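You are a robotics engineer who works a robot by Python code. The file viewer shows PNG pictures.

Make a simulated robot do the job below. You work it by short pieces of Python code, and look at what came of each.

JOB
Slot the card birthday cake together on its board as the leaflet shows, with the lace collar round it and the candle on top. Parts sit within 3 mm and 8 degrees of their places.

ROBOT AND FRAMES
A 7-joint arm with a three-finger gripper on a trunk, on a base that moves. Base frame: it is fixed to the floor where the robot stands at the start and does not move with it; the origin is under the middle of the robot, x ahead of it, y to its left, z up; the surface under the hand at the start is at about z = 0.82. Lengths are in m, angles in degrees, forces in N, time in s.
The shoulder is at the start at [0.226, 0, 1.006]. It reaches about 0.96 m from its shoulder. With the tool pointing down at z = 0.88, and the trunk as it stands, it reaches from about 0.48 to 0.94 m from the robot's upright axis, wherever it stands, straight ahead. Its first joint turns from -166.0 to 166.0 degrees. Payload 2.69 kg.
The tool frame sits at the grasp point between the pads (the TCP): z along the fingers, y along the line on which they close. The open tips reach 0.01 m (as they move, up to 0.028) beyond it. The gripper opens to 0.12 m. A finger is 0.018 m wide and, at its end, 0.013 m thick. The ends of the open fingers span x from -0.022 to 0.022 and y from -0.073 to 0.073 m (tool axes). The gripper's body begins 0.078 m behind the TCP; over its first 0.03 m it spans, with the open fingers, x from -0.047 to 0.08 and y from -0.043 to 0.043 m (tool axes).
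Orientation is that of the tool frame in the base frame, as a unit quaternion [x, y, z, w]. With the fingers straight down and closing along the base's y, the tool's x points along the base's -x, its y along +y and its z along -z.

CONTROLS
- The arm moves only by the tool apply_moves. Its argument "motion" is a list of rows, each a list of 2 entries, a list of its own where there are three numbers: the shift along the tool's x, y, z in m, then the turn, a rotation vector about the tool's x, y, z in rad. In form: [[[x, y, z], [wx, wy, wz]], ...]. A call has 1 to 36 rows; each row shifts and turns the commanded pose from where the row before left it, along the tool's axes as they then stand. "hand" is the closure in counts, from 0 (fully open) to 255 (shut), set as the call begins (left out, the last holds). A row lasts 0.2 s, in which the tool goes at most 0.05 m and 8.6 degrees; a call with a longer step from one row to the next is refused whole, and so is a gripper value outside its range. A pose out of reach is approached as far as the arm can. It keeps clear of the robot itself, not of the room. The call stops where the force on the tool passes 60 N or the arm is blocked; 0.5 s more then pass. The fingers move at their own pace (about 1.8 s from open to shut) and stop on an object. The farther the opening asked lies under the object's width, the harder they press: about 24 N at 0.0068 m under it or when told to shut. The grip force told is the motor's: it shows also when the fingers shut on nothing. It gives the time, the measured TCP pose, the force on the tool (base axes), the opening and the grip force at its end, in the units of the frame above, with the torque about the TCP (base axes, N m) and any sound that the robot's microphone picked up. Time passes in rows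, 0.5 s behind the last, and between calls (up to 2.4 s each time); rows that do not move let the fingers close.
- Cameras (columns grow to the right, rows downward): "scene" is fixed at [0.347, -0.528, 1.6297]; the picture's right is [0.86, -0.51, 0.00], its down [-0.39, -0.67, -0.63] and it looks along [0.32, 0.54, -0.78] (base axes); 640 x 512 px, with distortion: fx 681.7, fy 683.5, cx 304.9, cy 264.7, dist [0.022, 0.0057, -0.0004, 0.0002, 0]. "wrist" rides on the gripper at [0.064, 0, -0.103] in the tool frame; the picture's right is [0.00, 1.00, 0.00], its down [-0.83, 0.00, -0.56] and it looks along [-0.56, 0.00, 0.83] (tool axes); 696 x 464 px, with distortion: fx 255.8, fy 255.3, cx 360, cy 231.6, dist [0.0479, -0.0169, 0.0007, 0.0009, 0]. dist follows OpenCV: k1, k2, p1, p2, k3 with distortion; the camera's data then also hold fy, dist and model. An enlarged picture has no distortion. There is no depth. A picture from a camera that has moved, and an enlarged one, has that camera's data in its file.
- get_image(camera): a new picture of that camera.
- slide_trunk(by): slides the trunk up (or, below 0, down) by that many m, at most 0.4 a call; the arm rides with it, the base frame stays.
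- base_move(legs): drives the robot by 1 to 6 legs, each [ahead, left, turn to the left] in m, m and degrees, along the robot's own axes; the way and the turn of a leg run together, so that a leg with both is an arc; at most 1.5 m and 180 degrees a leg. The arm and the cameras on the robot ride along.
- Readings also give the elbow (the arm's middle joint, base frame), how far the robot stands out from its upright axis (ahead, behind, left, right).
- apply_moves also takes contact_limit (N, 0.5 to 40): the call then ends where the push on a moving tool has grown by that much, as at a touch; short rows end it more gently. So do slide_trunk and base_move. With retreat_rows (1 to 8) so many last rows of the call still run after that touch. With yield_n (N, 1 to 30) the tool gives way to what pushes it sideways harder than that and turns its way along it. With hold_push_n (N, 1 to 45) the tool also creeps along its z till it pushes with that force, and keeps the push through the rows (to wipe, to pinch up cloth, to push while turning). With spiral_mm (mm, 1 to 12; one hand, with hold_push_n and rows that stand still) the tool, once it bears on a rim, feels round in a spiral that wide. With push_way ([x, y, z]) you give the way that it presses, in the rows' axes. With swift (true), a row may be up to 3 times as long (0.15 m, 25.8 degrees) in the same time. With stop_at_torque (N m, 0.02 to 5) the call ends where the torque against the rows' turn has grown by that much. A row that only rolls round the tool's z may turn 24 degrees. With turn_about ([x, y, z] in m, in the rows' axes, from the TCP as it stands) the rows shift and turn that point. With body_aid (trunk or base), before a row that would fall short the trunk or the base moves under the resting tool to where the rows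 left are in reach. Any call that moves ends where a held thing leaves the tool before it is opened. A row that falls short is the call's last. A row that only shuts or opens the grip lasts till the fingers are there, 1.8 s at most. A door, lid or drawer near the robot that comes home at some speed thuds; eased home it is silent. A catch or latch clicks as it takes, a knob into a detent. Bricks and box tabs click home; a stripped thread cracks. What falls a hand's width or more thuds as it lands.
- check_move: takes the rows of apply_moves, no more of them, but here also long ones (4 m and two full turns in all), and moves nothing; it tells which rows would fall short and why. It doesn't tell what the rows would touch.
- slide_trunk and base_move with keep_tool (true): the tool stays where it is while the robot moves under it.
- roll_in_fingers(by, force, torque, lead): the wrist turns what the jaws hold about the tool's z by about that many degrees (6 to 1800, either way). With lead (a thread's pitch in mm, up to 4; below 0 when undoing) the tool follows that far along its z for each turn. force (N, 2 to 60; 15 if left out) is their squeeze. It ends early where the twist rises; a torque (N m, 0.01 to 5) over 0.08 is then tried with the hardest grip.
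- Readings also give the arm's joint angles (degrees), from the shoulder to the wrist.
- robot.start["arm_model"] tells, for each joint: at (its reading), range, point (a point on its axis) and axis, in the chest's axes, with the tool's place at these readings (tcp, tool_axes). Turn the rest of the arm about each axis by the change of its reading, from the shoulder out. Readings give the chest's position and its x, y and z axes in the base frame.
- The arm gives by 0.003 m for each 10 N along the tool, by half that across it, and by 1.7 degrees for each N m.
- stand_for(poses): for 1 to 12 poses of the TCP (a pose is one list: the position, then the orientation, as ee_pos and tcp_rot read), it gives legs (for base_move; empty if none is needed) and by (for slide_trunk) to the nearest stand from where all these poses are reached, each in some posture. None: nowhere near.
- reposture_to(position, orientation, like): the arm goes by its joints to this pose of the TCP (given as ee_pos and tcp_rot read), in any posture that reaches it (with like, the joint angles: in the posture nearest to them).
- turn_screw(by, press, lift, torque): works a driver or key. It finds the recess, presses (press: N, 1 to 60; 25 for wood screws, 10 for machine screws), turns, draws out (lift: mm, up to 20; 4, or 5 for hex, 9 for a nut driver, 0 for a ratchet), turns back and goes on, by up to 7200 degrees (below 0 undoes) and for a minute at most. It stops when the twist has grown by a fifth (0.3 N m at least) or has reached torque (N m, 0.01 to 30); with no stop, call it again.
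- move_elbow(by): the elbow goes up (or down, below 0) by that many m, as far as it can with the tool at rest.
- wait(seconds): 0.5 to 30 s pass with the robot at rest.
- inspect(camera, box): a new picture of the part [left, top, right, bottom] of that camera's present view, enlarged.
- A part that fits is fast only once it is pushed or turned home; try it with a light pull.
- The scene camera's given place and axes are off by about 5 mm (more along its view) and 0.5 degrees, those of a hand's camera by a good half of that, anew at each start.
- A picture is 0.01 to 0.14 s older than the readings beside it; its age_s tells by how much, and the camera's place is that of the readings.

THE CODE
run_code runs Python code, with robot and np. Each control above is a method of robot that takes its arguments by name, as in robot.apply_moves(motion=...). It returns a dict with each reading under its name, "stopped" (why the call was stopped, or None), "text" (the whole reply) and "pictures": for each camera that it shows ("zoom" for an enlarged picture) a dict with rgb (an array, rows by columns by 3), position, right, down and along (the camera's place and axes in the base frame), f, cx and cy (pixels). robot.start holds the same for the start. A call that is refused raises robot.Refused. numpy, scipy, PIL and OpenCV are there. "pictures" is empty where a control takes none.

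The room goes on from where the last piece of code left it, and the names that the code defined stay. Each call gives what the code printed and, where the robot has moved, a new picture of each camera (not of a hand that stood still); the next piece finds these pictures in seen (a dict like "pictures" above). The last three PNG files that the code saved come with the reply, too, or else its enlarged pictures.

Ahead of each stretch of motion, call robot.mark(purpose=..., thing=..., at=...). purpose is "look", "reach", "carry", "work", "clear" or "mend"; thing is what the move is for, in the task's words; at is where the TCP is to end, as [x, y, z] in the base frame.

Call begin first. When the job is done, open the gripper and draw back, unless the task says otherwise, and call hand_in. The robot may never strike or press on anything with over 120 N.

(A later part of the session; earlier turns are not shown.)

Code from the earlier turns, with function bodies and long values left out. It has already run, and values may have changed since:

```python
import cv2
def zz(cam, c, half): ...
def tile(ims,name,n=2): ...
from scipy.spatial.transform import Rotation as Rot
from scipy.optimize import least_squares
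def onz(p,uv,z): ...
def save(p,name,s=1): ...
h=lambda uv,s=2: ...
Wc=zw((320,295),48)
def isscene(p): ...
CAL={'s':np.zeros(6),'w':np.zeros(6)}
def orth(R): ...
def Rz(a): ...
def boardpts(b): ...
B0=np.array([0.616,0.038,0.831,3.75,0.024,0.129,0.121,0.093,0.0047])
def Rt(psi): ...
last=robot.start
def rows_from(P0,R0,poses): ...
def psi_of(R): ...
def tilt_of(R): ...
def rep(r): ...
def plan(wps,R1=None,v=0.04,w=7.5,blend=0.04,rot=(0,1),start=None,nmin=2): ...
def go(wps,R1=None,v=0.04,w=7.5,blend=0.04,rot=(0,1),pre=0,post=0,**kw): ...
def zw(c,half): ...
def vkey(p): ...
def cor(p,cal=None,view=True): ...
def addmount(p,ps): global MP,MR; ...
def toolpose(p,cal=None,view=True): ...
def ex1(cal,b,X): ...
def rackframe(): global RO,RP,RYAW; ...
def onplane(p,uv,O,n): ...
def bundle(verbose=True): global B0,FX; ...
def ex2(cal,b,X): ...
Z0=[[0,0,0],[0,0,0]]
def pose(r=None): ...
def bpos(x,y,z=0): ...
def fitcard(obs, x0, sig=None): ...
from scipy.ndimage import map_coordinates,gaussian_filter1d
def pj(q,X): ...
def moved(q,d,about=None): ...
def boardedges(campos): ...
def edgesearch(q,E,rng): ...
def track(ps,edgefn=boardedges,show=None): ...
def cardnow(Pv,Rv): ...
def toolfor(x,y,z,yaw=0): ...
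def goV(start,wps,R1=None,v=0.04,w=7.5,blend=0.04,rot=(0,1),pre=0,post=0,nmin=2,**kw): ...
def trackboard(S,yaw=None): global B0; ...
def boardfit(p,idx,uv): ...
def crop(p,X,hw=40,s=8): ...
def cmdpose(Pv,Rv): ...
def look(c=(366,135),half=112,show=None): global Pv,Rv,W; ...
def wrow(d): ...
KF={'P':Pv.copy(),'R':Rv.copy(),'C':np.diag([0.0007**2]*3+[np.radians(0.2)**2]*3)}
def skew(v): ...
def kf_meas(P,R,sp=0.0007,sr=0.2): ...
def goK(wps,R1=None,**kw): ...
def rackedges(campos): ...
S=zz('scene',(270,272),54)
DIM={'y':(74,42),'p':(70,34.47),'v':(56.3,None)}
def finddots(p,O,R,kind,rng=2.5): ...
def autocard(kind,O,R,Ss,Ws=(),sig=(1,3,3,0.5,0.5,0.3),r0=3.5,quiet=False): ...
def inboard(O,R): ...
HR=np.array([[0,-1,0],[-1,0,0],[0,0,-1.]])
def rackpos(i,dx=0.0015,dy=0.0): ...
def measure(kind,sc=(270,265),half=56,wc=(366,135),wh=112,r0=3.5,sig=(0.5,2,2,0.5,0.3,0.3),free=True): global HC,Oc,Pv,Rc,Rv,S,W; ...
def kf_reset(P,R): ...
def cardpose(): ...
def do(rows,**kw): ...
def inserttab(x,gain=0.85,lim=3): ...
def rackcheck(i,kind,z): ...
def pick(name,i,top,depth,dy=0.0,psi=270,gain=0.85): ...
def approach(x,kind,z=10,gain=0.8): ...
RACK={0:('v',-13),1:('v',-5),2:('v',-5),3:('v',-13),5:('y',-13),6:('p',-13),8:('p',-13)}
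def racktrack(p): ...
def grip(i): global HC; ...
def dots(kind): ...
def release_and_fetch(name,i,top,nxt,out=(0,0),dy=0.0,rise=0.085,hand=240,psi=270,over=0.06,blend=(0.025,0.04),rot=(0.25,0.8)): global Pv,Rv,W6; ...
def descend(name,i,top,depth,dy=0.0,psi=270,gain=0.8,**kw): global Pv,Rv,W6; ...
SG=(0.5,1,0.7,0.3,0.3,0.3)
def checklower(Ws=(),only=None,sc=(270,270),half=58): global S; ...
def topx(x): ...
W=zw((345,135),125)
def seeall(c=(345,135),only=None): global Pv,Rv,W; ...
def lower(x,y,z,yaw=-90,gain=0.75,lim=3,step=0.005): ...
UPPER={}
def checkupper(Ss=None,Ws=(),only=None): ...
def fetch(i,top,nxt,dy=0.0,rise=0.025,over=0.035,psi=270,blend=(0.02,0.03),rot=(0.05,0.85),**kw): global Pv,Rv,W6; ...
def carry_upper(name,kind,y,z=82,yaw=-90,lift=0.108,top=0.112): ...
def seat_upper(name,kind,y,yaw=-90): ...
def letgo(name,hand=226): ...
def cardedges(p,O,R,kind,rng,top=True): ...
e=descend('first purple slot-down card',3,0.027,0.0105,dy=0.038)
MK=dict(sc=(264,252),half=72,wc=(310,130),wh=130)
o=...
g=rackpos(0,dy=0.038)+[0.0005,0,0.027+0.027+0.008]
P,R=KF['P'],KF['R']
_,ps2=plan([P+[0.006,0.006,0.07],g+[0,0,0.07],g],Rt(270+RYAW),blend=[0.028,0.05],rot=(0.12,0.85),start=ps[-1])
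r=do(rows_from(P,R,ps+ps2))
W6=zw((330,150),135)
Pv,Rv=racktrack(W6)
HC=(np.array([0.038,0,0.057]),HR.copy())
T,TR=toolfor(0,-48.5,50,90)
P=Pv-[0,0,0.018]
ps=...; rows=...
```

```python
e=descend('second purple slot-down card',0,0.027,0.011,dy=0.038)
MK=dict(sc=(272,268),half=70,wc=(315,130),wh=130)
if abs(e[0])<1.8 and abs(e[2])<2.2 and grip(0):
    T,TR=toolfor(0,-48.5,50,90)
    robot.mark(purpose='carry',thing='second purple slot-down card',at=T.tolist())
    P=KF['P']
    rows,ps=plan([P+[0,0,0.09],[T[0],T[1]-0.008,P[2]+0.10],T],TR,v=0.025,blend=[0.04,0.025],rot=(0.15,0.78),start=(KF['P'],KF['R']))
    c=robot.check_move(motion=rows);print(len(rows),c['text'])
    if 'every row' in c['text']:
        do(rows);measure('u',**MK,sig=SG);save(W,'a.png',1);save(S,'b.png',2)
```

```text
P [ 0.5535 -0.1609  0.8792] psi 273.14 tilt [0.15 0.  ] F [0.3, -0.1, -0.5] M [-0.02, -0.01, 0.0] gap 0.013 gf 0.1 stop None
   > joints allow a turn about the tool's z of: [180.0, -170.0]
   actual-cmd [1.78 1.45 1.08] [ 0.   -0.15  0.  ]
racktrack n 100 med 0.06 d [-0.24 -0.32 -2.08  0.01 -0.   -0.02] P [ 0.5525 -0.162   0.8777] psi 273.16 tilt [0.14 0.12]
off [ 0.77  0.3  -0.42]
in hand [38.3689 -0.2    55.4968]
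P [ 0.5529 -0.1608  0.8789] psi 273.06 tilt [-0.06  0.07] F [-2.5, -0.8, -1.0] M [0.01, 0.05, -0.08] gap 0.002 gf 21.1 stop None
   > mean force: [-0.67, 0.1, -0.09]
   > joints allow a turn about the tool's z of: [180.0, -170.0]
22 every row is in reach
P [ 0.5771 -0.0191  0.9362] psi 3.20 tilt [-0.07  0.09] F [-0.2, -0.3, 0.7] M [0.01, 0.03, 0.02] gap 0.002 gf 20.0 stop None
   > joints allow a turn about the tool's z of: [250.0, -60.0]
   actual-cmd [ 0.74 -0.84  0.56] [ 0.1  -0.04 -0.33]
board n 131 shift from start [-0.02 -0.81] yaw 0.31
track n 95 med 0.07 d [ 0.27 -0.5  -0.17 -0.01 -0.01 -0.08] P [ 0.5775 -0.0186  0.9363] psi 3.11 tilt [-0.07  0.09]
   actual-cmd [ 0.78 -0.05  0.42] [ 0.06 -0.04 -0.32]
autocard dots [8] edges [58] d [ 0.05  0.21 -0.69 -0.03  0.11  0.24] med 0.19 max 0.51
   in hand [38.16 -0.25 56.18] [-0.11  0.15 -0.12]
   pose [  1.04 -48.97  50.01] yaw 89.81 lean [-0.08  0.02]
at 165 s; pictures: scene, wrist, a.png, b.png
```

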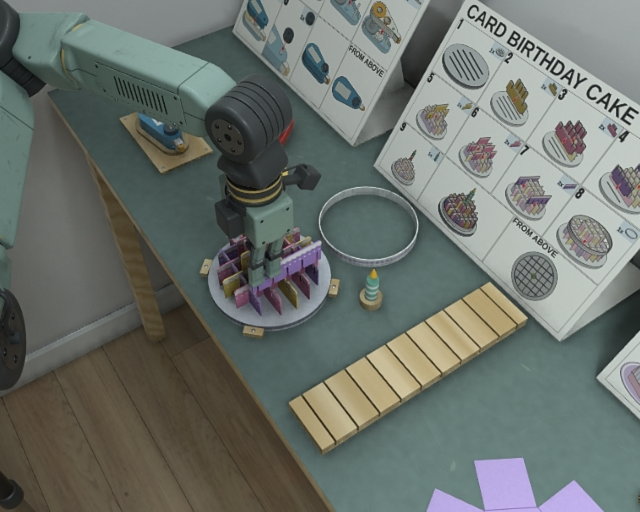

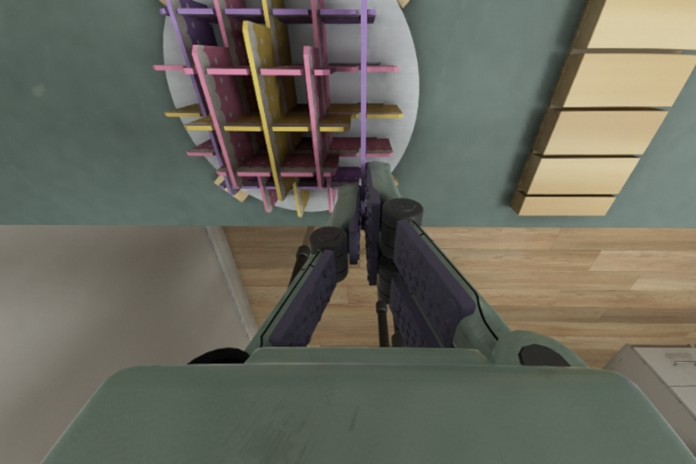

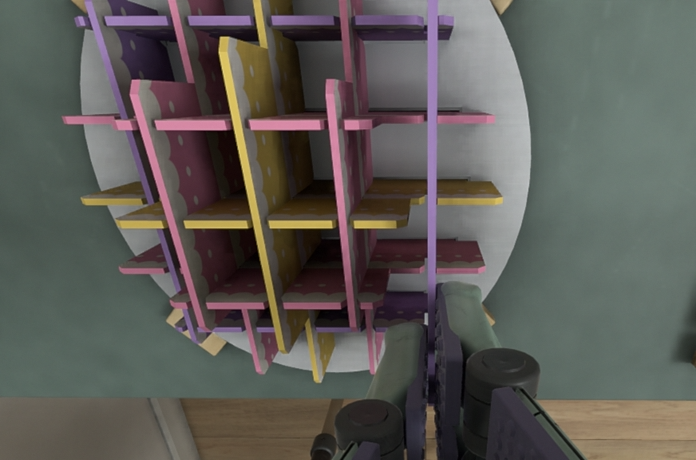

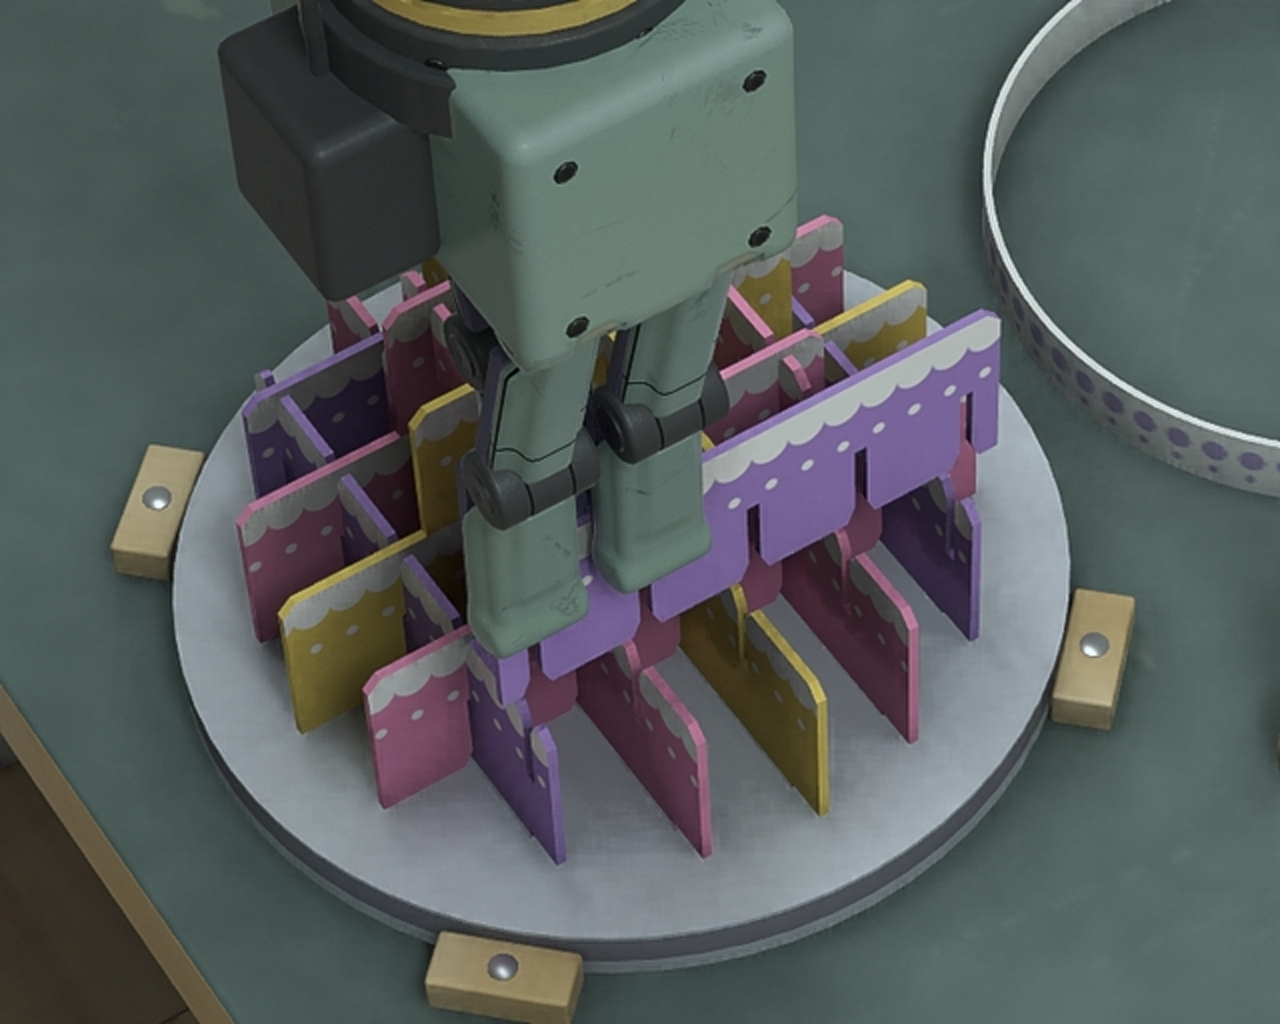

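```python
robot.mark(purpose='work',thing='second purple slot-down card',at=toolfor(0,-48,14,90)[0].tolist())
r=lower(0,-47.9,26,yaw=90,lim=2.5,step=0.004,gain=0.65);measure('u',**MK,sig=SG)
o,_,_=cardpose()
if not r['stopped'] and abs(o[1]+47.9)<1.5 and abs(o[0])<2.5:
    r=lower(0,-47.9,69.8-HC[0][2]*1000,yaw=90,lim=2.5,step=0.004);measure('u',**MK,sig=SG)
    o,_,_=cardpose()
    if o[2]<15.5:
        letgo('second purple slot-down card',hand=227);UPPER[-48]='u'
        seeall((320,130),only=(99,));checkupper(Ws=[W],only=(-48,))
save(S,'b.png',2);save(W,'a.png',1)
Sc2=zz('scene',(369,227),48);save(Sc2,'c.png',2)
```

```text
P [ 0.576  -0.0176  0.9134] psi 3.23 tilt [-0.12  0.1 ] F [-1.1, -0.2, -0.6] M [-0.02, 0.0, -0.01] gap 0.002 gf 20.4 stop None
   > joints allow a turn about the tool's z of: [250.0, -80.0]
   actual-cmd [-0.39  0.45  1.31] [ 0.03 -0.04 -0.24]
board n 132 shift from start [-0.01 -0.83] yaw 0.31
track n 85 med 0.07 d [-0.98 -0.28 -0.76 -0.03  0.02 -0.11] P [ 0.5763 -0.0176  0.9137] psi 3.07 tilt [-0.06  0.12]
   actual-cmd [-0.14  0.38  1.36] [ 0.03 -0.09 -0.36]
autocard dots [8] edges [56] d [-0.08 -0.46 -0.49 -0.02  0.09 -0.  ] med 0.20 max 0.62
   in hand [38.62 -0.17 56.67] [-0.2   0.16 -0.12]
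   pose [  0.28 -47.96  26.9 ] yaw 89.77 lean [-0.11  0.08]
P [ 0.5758 -0.0168  0.9002] psi 3.62 tilt [-0.03  0.05] F [0.1, 0.3, 0.0] M [-0.02, -0.04, 0.01] gap 0.002 gf 20.8 stop None
   > joints allow a turn about the tool's z of: [250.0, -90.0]
   actual-cmd [-0.45  1.2   1.26] [-0.1  -0.18  0.09]
board n 132 shift from start [-0.02 -0.82] yaw 0.31
track n 70 med 0.06 d [-0.94 -0.21 -0.21 -0.04  0.03 -0.2 ] P [ 0.5763 -0.017   0.9003] psi 3.49 tilt [-0.02 -0.  ]
   actual-cmd [0.12 0.86 1.17] [-0.15 -0.17 -0.06]
autocard dots [8] edges [56] d [-0.08  0.17  0.14 -0.03  0.01 -0.1 ] med 0.12 max 0.71
   in hand [38.45 -0.09 56.53] [-0.21  0.19 -0.01]
   pose [  0.24 -47.29  13.66] yaw 90.09 lean [-0.17  0.21]
P [ 0.5753 -0.0174  0.9132] psi 3.68 tilt [-0.01  0.04] F [0.3, 0.1, -0.2] M [0.01, 0.0, 0.04] gap 0.0129 gf 0.1 stop None
   > joints allow a turn about the tool's z of: [250.0, -80.0]
   actual-cmd [-1.02 -0.46 -1.03] [ 0.04 -0.01  0.19]
board n 133 shift from start [-0.   -0.78] yaw 0.31
track n 79 med 0.07 d [ 0.35  0.75  0.06  0.02 -0.04  0.07] P [ 0.5762 -0.0179  0.9132] psi 3.79 tilt [0.03 0.15]
tcp in board [-38.39 -48.36  83.09]
board n 133 shift from start [ 0.   -0.78] yaw 0.31
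upper -48 autocard dots [9] edges [60] d [-0.04 -0.43  0.77  0.07 -0.89  0.11] med 0.23 max 0.87
   pose [ -0.43 -47.96   0.77] yaw -89.89 lean [-0.07  0.89]
at 170 s; pictures: scene, wrist, b.png, a.png, c.png
```

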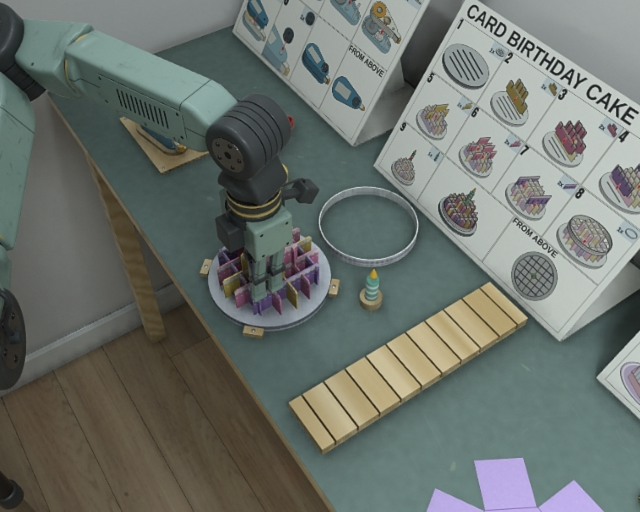

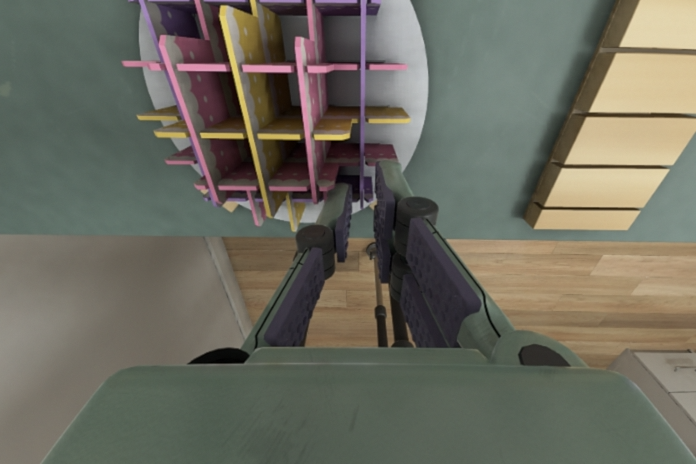

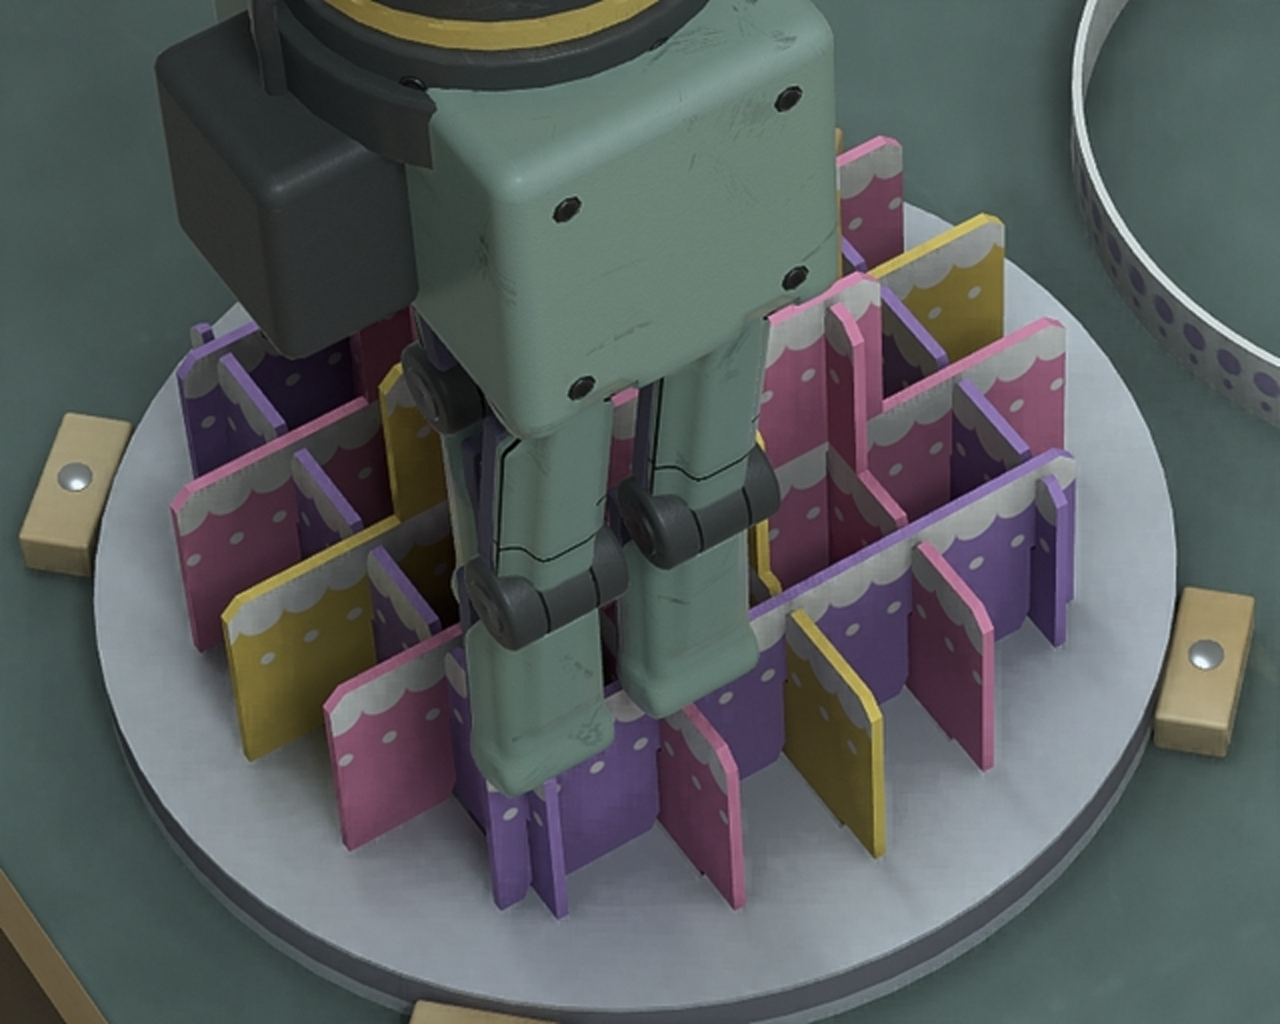

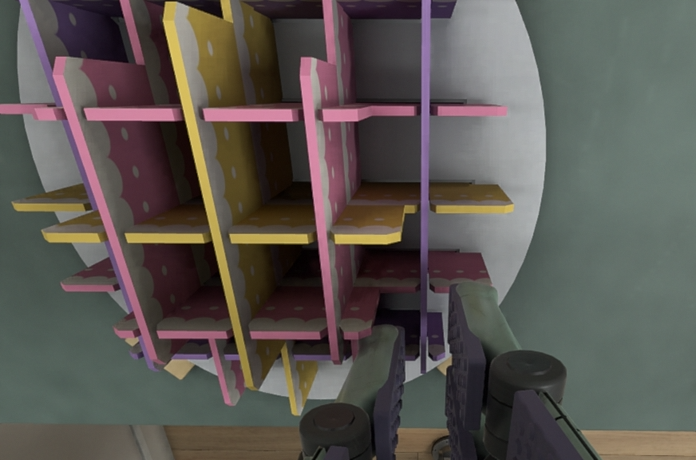

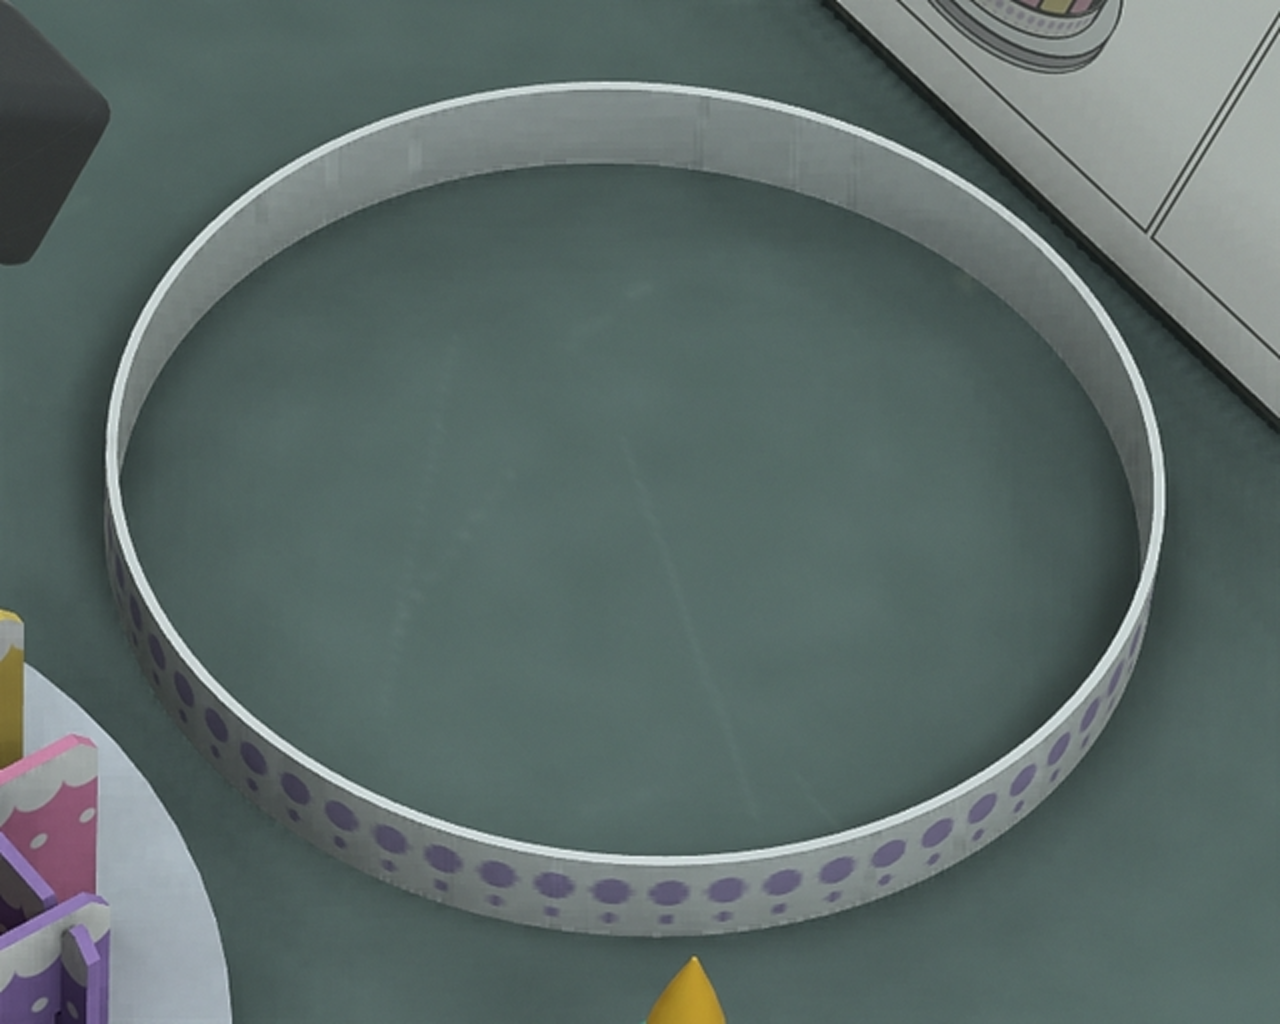

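```python
def ringobs(p,C,R,rad,rng,angs=None):
    q=cor(p);a=np.radians(np.arange(0,360,2.) if angs is None else angs)
    L=np.c_[np.cos(a),np.sin(a),0*a];X=C+rad*L@R.T;T=np.c_[-np.sin(a),np.cos(a),0*a]@R.T
    u=pj(q,X);t=pj(q,X+T*1e-4)-u;t/=np.linalg.norm(t,axis=1)[:,None];n=np.c_[-t[:,1],t[:,0]]
    w=np.abs(((pj(q,X+0.0016*L@R.T)-u)*n).sum(1));im=p['rgb'].astype(float);out=[]
    for i in range(len(a)):
        ss=np.arange(-rng-5,rng+5.01,0.25);pts=u[i]+ss[:,None]*n[i]
        if pts.min()<1 or pts[:,0].max()>im.shape[1]-2 or pts[:,1].max()>im.shape[0]-2: continue
        c=np.stack([map_coordinates(im[...,k],[pts[:,1],pts[:,0]],order=1) for k in range(3)],1);f=gaussian_filter1d(c.min(1),1.5)
        k=min(19,int(round((w[i]/2+1.2)*4)));sc=np.minimum(f-np.roll(f,k),f-np.roll(f,-k));j=20+np.argmax(sc[20:-20])
        if sc[j]<12 or c[j].max()-c[j].min()>0.16*c[j].max() or f[j]<110: continue
        g=np.gradient(f);j1=j-k+np.argmax(g[j-k:j+1]);j2=j+np.argmin(g[j:j+k+1])
        out.append((L[i],u[i]+(ss[j1]+ss[j2])/2*n[i],n[i]))
    return out
def fitring(ps,C,R,rad,sig=(5,5,5,0.01,0.01,3),rngs=(14,5,2),show=None):
    x=np.zeros(6)
    def T(x): return C+x[:3]/1000,Rot.from_rotvec(np.radians([x[3],x[4],0])).as_matrix()@R,rad+x[5]/1000
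    for rng in rngs:
        ob=[(cor(p),ringobs(p,*T(x),rng)) for p in ps];ob=[(q,)+tuple(np.array(z) for z in zip(*o)) for q,o in ob if o]
        def res(x):
            c,r_,ra=T(x);return np.concatenate([((pj(q,c+ra*L@r_.T)-U)*N).sum(1) for q,L,U,N in ob]+[x/sig*0.1]*9)
        s=least_squares(res,x,loss='cauchy',f_scale=max(0.4,rng/7));x=s.x
    print('ring n',[len(o[1]) for o in ob],'d',x.round(2),'med %.2f'%np.median(np.abs(s.fun[:-54])))
    if show:
        for (q,L,U,N),nm in zip(ob,show):
            im=cv2.resize(q['rgb'],None,fx=2,fy=2,interpolation=cv2.INTER_CUBIC);c,r_,ra=T(x)
            for u in pj(q,c+ra*L@r_.T): cv2.circle(im,tuple(np.round(u*2+0.5).astype(int).tolist()),1,(255,0,0),-1)
            save(im,nm)
    return T(x)
c0=onz(cor(Sc2),h([(112,440),(1160,490),(620,87),(660,860)]),0.834);print(c0)
s=least_squares(lambda x:np.linalg.norm(c0[:,:2]-x[:2],axis=1)-x[2],[0.79,0.04,0.077]);print(s.x)
RC,RR,RAD=fitring([Sc2,Wc],np.r_[s.x[:2],0.834],np.eye(3),s.x[2]);print(RC,RAD)
for uv,dr in [((660,937),0.0008),((620,163),-0.0008)]:
    zs=np.arange(0.81,0.83,0.0001);d=[abs(np.linalg.norm(onz(cor(Sc2),h(uv),z)[0,:2]-RC[:2])-RAD-dr) for z in zs];print('bottom',zs[np.argmin(d)])
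print(np.linalg.norm(onz(cor(Sc2),h([(107,440),(119,440),(1153,490),(1165,490)]),RC[2])[:,:2]-RC[:2],axis=1))
print('candle tip',FX['tip'])
Sk=zz('scene',(372,290),43);tile([crop(Sk,FX['tip']-[0,0,0.04],130,4)],'a.png',1)
La=zz('scene',(430,160),43);Lb=zz('scene',(465,200),43)
tile([cv2.resize(La['rgb'][150:310,200:400],None,fx=4,fy=4,interpolation=cv2.INTER_CUBIC),cv2.resize(Lb['rgb'][170:330,240:440],None,fx=4,fy=4,interpolation=cv2.INTER_CUBIC)],'b.png')
```

```text
[[ 0.7294  0.0849  0.834 ]
 [ 0.855  -0.0015  0.834 ]
 [ 0.8338  0.1075  0.834 ]
 [ 0.7538 -0.0219  0.834 ]]
[0.7932 0.0432 0.0762]
ring n [180, 180] d [-0.2  -0.06  0.28  0.08  0.    0.01] med 0.19
[0.793  0.0431 0.8343] 0.07616832098928984
bottom 0.8180999999999992
bottom 0.8184999999999991
[0.0768 0.0751 0.0753 0.077 ]
candle tip [ 0.7175 -0.076   0.8942]
at 170 s; pictures: a.png, b.png
```

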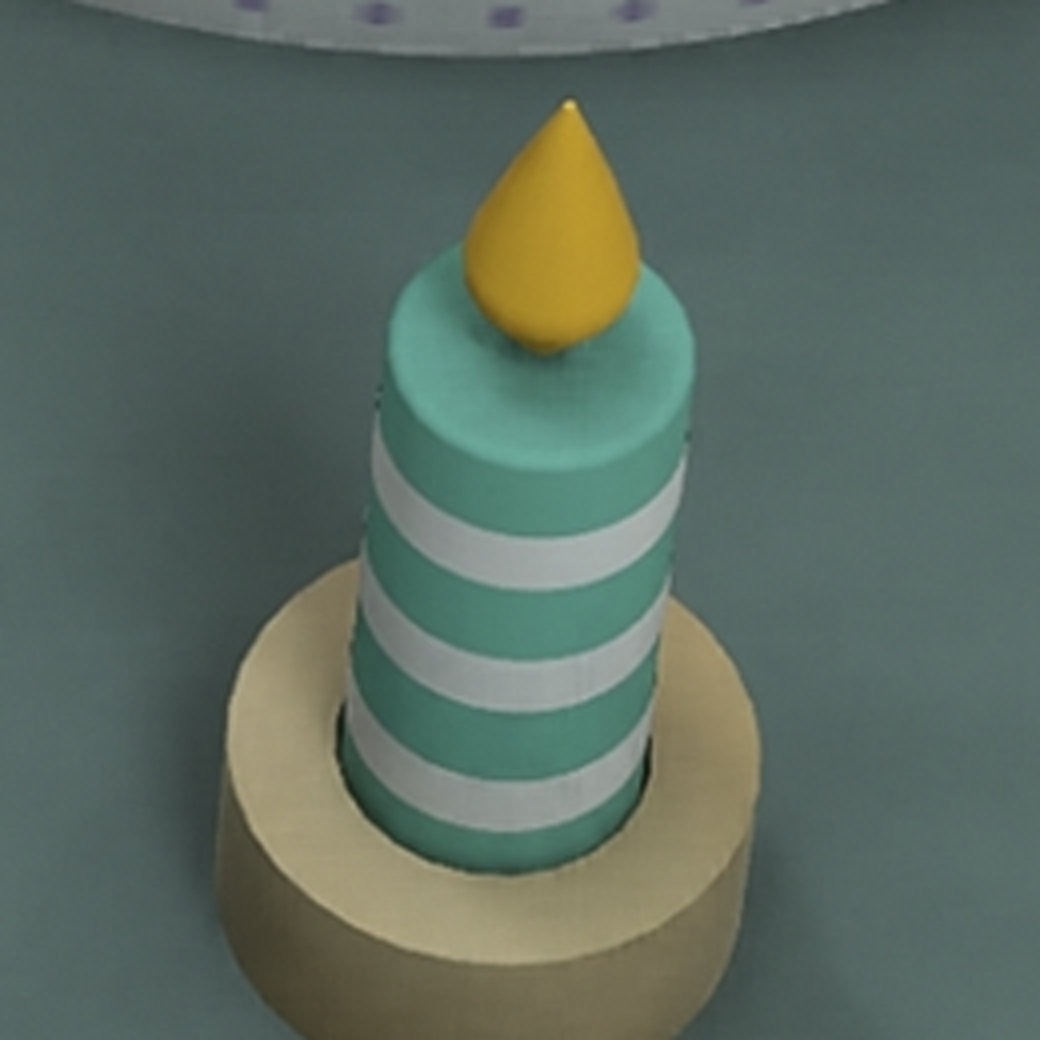

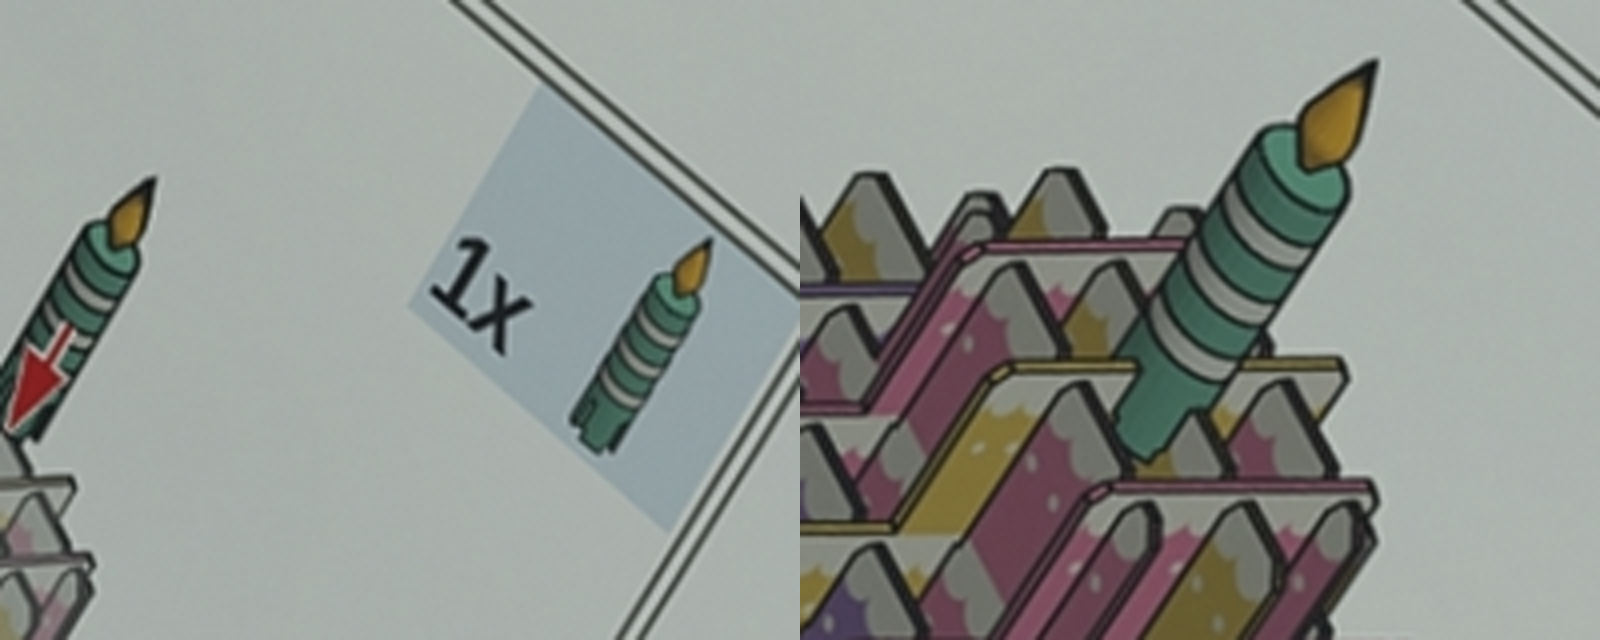

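```python
kf_reset(Pv,Rv)
PSI=360+B0[3]-9.9;TR=Rt(PSI)
gp=RC+TR[:,1]*(RAD-0.0003);gp[2]=0.8512
hov=gp+[0,0,0.02]
robot.mark(purpose='reach',thing='lace collar',at=gp.tolist())
P,R=KF['P'],KF['R']
ps=[(P+[-0.0015,-0.001,0.005],R),(P+[-0.003,-0.004,0.016],R)]
_,ps2=plan([P+[-0.003,-0.012,0.06],hov+[0,0,0.085],hov],TR,blend=[0.022,0.06],rot=(0.2,0.8),start=ps[-1])
r=do(rows_from(P,R,ps+ps2))
Wr=zw((290,150),150);save(Wr,'a.png',2)
def ringtrack(p):
    CAL['v'].pop(vkey(p),None);Pw,Rw=toolpose(p)
    c,r_,_=fitring([p],RC,np.eye(3),RAD,sig=(3,3,3,0.1,0.1,0.001))
    return RC+r_.T@(Pw-c),r_.T@Rw
Pv,Rv=ringtrack(Wr);print(Pv,(Pv-hov)*1000)
S=zz('scene',(270,270),58);save(S,'b.png',2)
```

```text
P [ 0.7841 -0.0322  0.8686] psi 353.14 tilt [-0.31  0.03] F [0.1, 0.1, -1.0] M [0.01, -0.01, 0.01] gap 0.0129 gf 0.1 stop None
   > joints allow a turn about the tool's z of: [210.0, -140.0]
   actual-cmd [-0.31  0.11 -2.63] [ 0.03  0.31 -0.37]
ring n [139] d [ 0.13  0.95  0.42 -0.08 -0.03 -0.  ] med 0.01
[ 0.7848 -0.0332  0.8683] [ 0.3606 -0.9367 -2.9129]
at 173 s; pictures: scene, wrist, a.png, b.png
```

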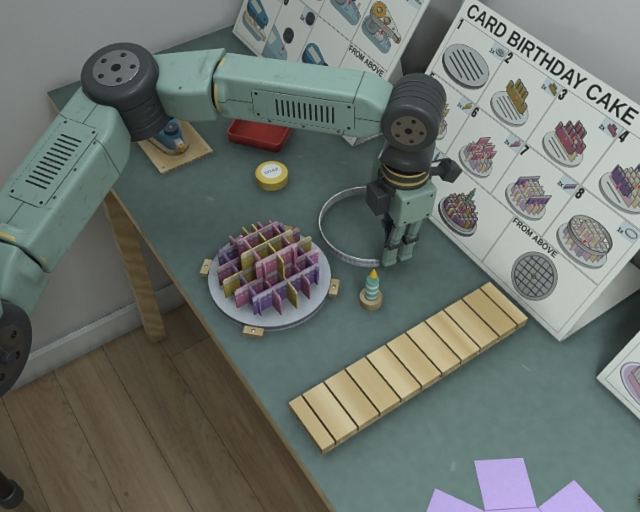

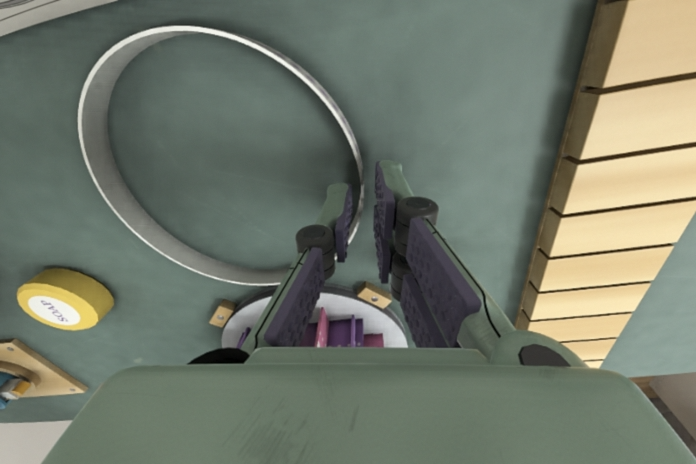

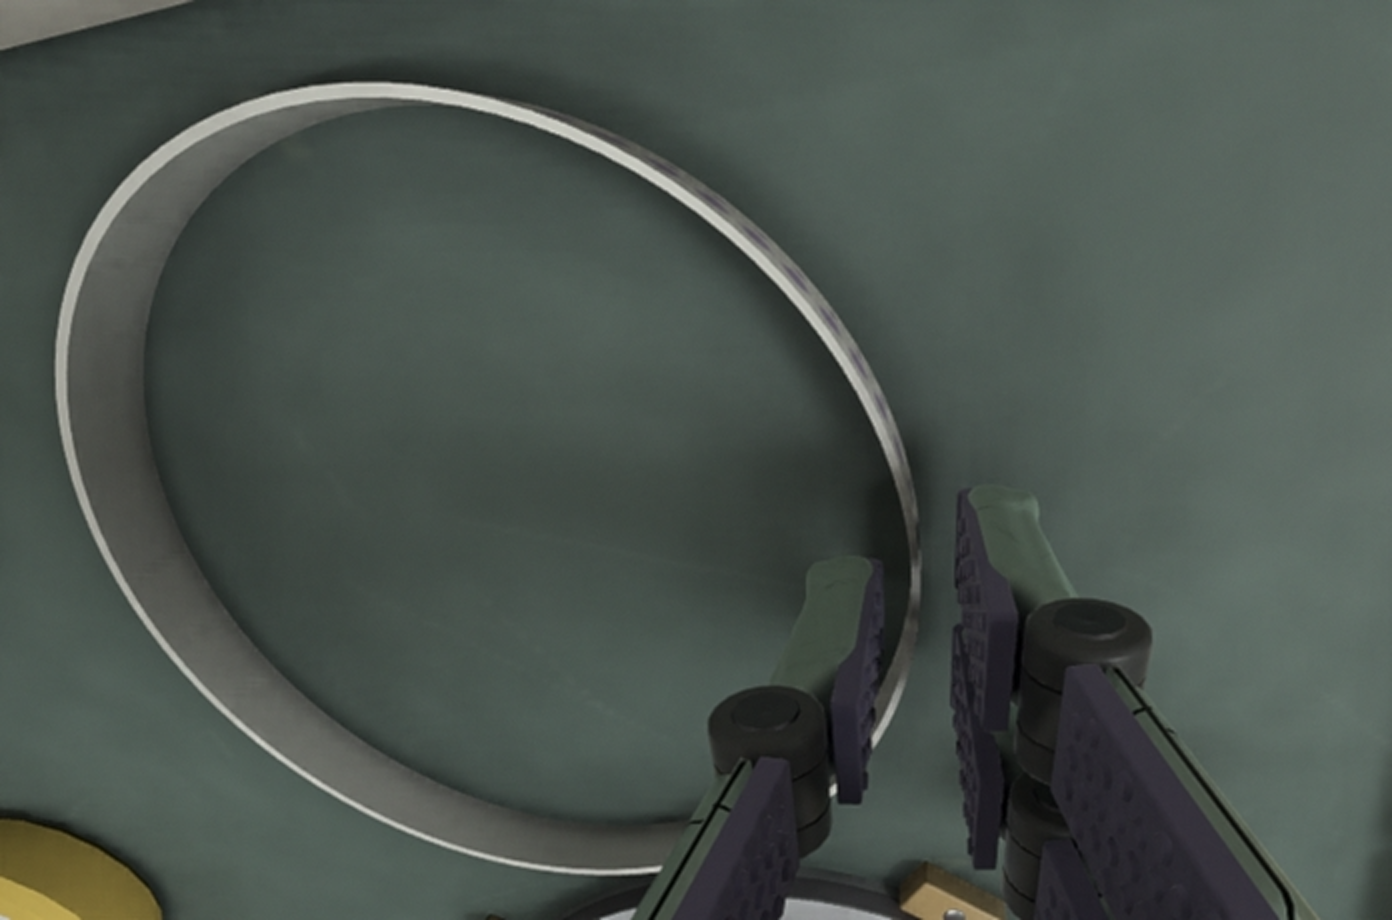

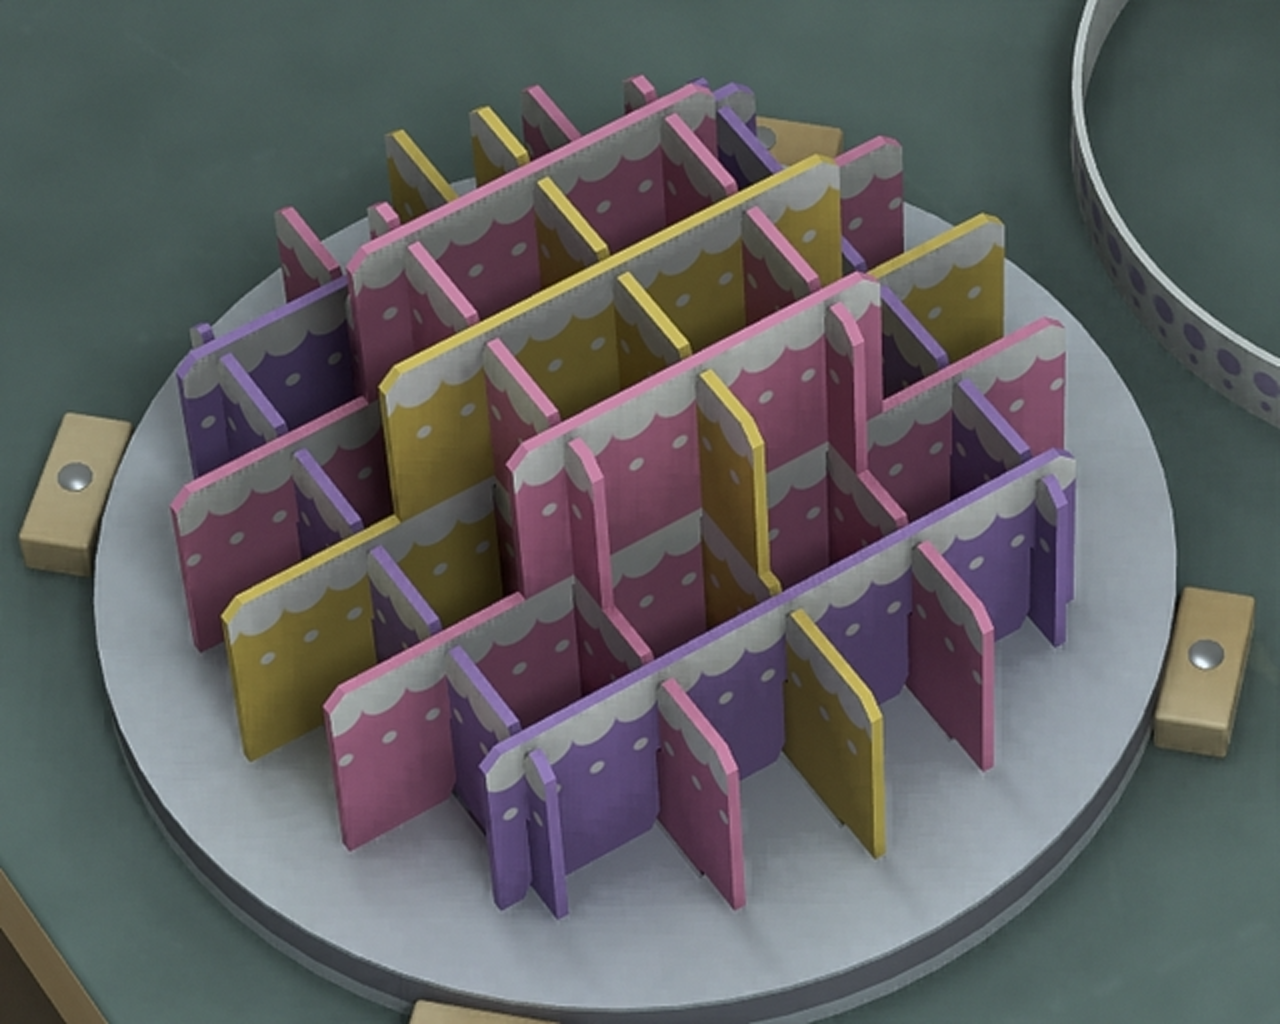

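```python
kf_reset(Pv*0.65+hov*0.35,orth(Rv*0.6+TR*0.4))
r=goK([gp],TR,v=0.008)
Wr=zw((280,150),150);Pv,Rv=ringtrack(Wr);e=(Pv-gp)*1000;print(e)
r=do([Z0],hand=255)
HRING=[np.array([0,-RAD+0.0003,Pv[2]-RC[2]]),Rt(0).T]   # rim centre and axes in the tool frame
def ringtool(x,y,z,psi):
    R=Rt(psi);n=R@HRING[1][:,2];R=Rot.from_rotvec(np.cross(n,[0,0,1])).as_matrix()@R
    return bpos(x/1000,y/1000,(z+16)/1000)-R@HRING[0],R
def measring():
    global S,W,Pv,Rv,Cr,Rr
    S=zz('scene',(268,268),68);trackboard(S)
    W=zw((270,150),150);Pv,Rv=track(W)
    Cr,Rr,_=fitring([W,S],Pv+Rv@HRING[0],Rv@HRING[1],RAD,sig=(3,3,3,1,1,0.001),rngs=(8,4,2))
    HRING[0]=Rv.T@(Cr-Pv);HRING[1]=Rv.T@Rr;RB=Rz(B0[3])
    o=RB.T@(Cr-0.016*Rr[:,2]-B0[:3])*1000;f=RB.T@(Pv+Rv@[0,-0.007,0.02]-B0[:3])*1000
    print('   in hand',(HRING[0]*1000).round(2),'ring foot',o.round(2),'tilt',np.degrees((RB.T@Rr)[:2,2]).round(2),'finger',f.round(2))
    return o,f
if 0.001<r['finger_gap']<0.004:
    T,TR=ringtool(-0.3,0.1,50,PSI)
    robot.mark(purpose='carry',thing='lace collar',at=T.tolist())
    P=KF['P']
    rows,ps=plan([P+[0,0,0.115],[T[0],T[1],P[2]+0.118],T],TR,v=0.028,blend=[0.035,0.025],start=(KF['P'],KF['R']))
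    c=robot.check_move(motion=rows);print(len(rows),c['text'])
    if 'every row' in c['text']:
        do(rows);o,f=measring();save(W,'a.png',2);save(S,'b.png',2)
```

```text
P [ 0.7846 -0.0323  0.8521] psi 353.18 tilt [-0.31 -0.06] F [-0.2, 0.4, 0.5] M [-0.01, 0.0, 0.0] gap 0.0129 gf 0.1 stop None
   > joints allow a turn about the tool's z of: [210.0, -140.0]
   actual-cmd [ 0.17 -0.03  0.87] [-0.06  0.31 -0.34]
ring n [117] d [ 0.57  0.44 -0.54 -0.21 -0.11 -0.  ] med 0.11
[ 0.6899 -0.7511  0.7671]
P [ 0.7848 -0.0325  0.8521] psi 353.72 tilt [-0.22 -0.05] F [0.0, -0.1, 0.0] M [0.0, 0.02, 0.0] gap 0.0012 gf 19.3 stop None
   > mean force: [0.07, -0.44, -0.07]
   > joints allow a turn about the tool's z of: [210.0, -140.0]
15 every row is in reach
P [ 0.6017 -0.0414  0.9138] psi 353.72 tilt [0.05 0.06] F [0.2, 0.6, 0.4] M [-0.01, -0.01, -0.02] gap 0.0012 gf 19.8 stop None
   > joints allow a turn about the tool's z of: [240.0, -120.0]
   actual-cmd [-1.04  1.18  0.09] [ 0.06 -0.05  0.2 ]
board n 128 shift from start [-0.05 -0.87] yaw 0.31
track n 96 med 0.11 d [ 0.5  -0.07  0.27 -0.02  0.04  0.06] P [ 0.6019 -0.0417  0.9134] psi 353.85 tilt [-0.    0.05]
ring n [117, 115] d [ 1.07  0.16  0.21 -0.22 -0.08 -0.  ] med 0.25
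   in hand [  1.05 -76.14  17.48] ring foot [-0.38  1.31 49.96] tilt [-0.07  0.17] finger [-12.93 -66.64  63.37]
at 178 s; pictures: scene, wrist, a.png, b.png
```

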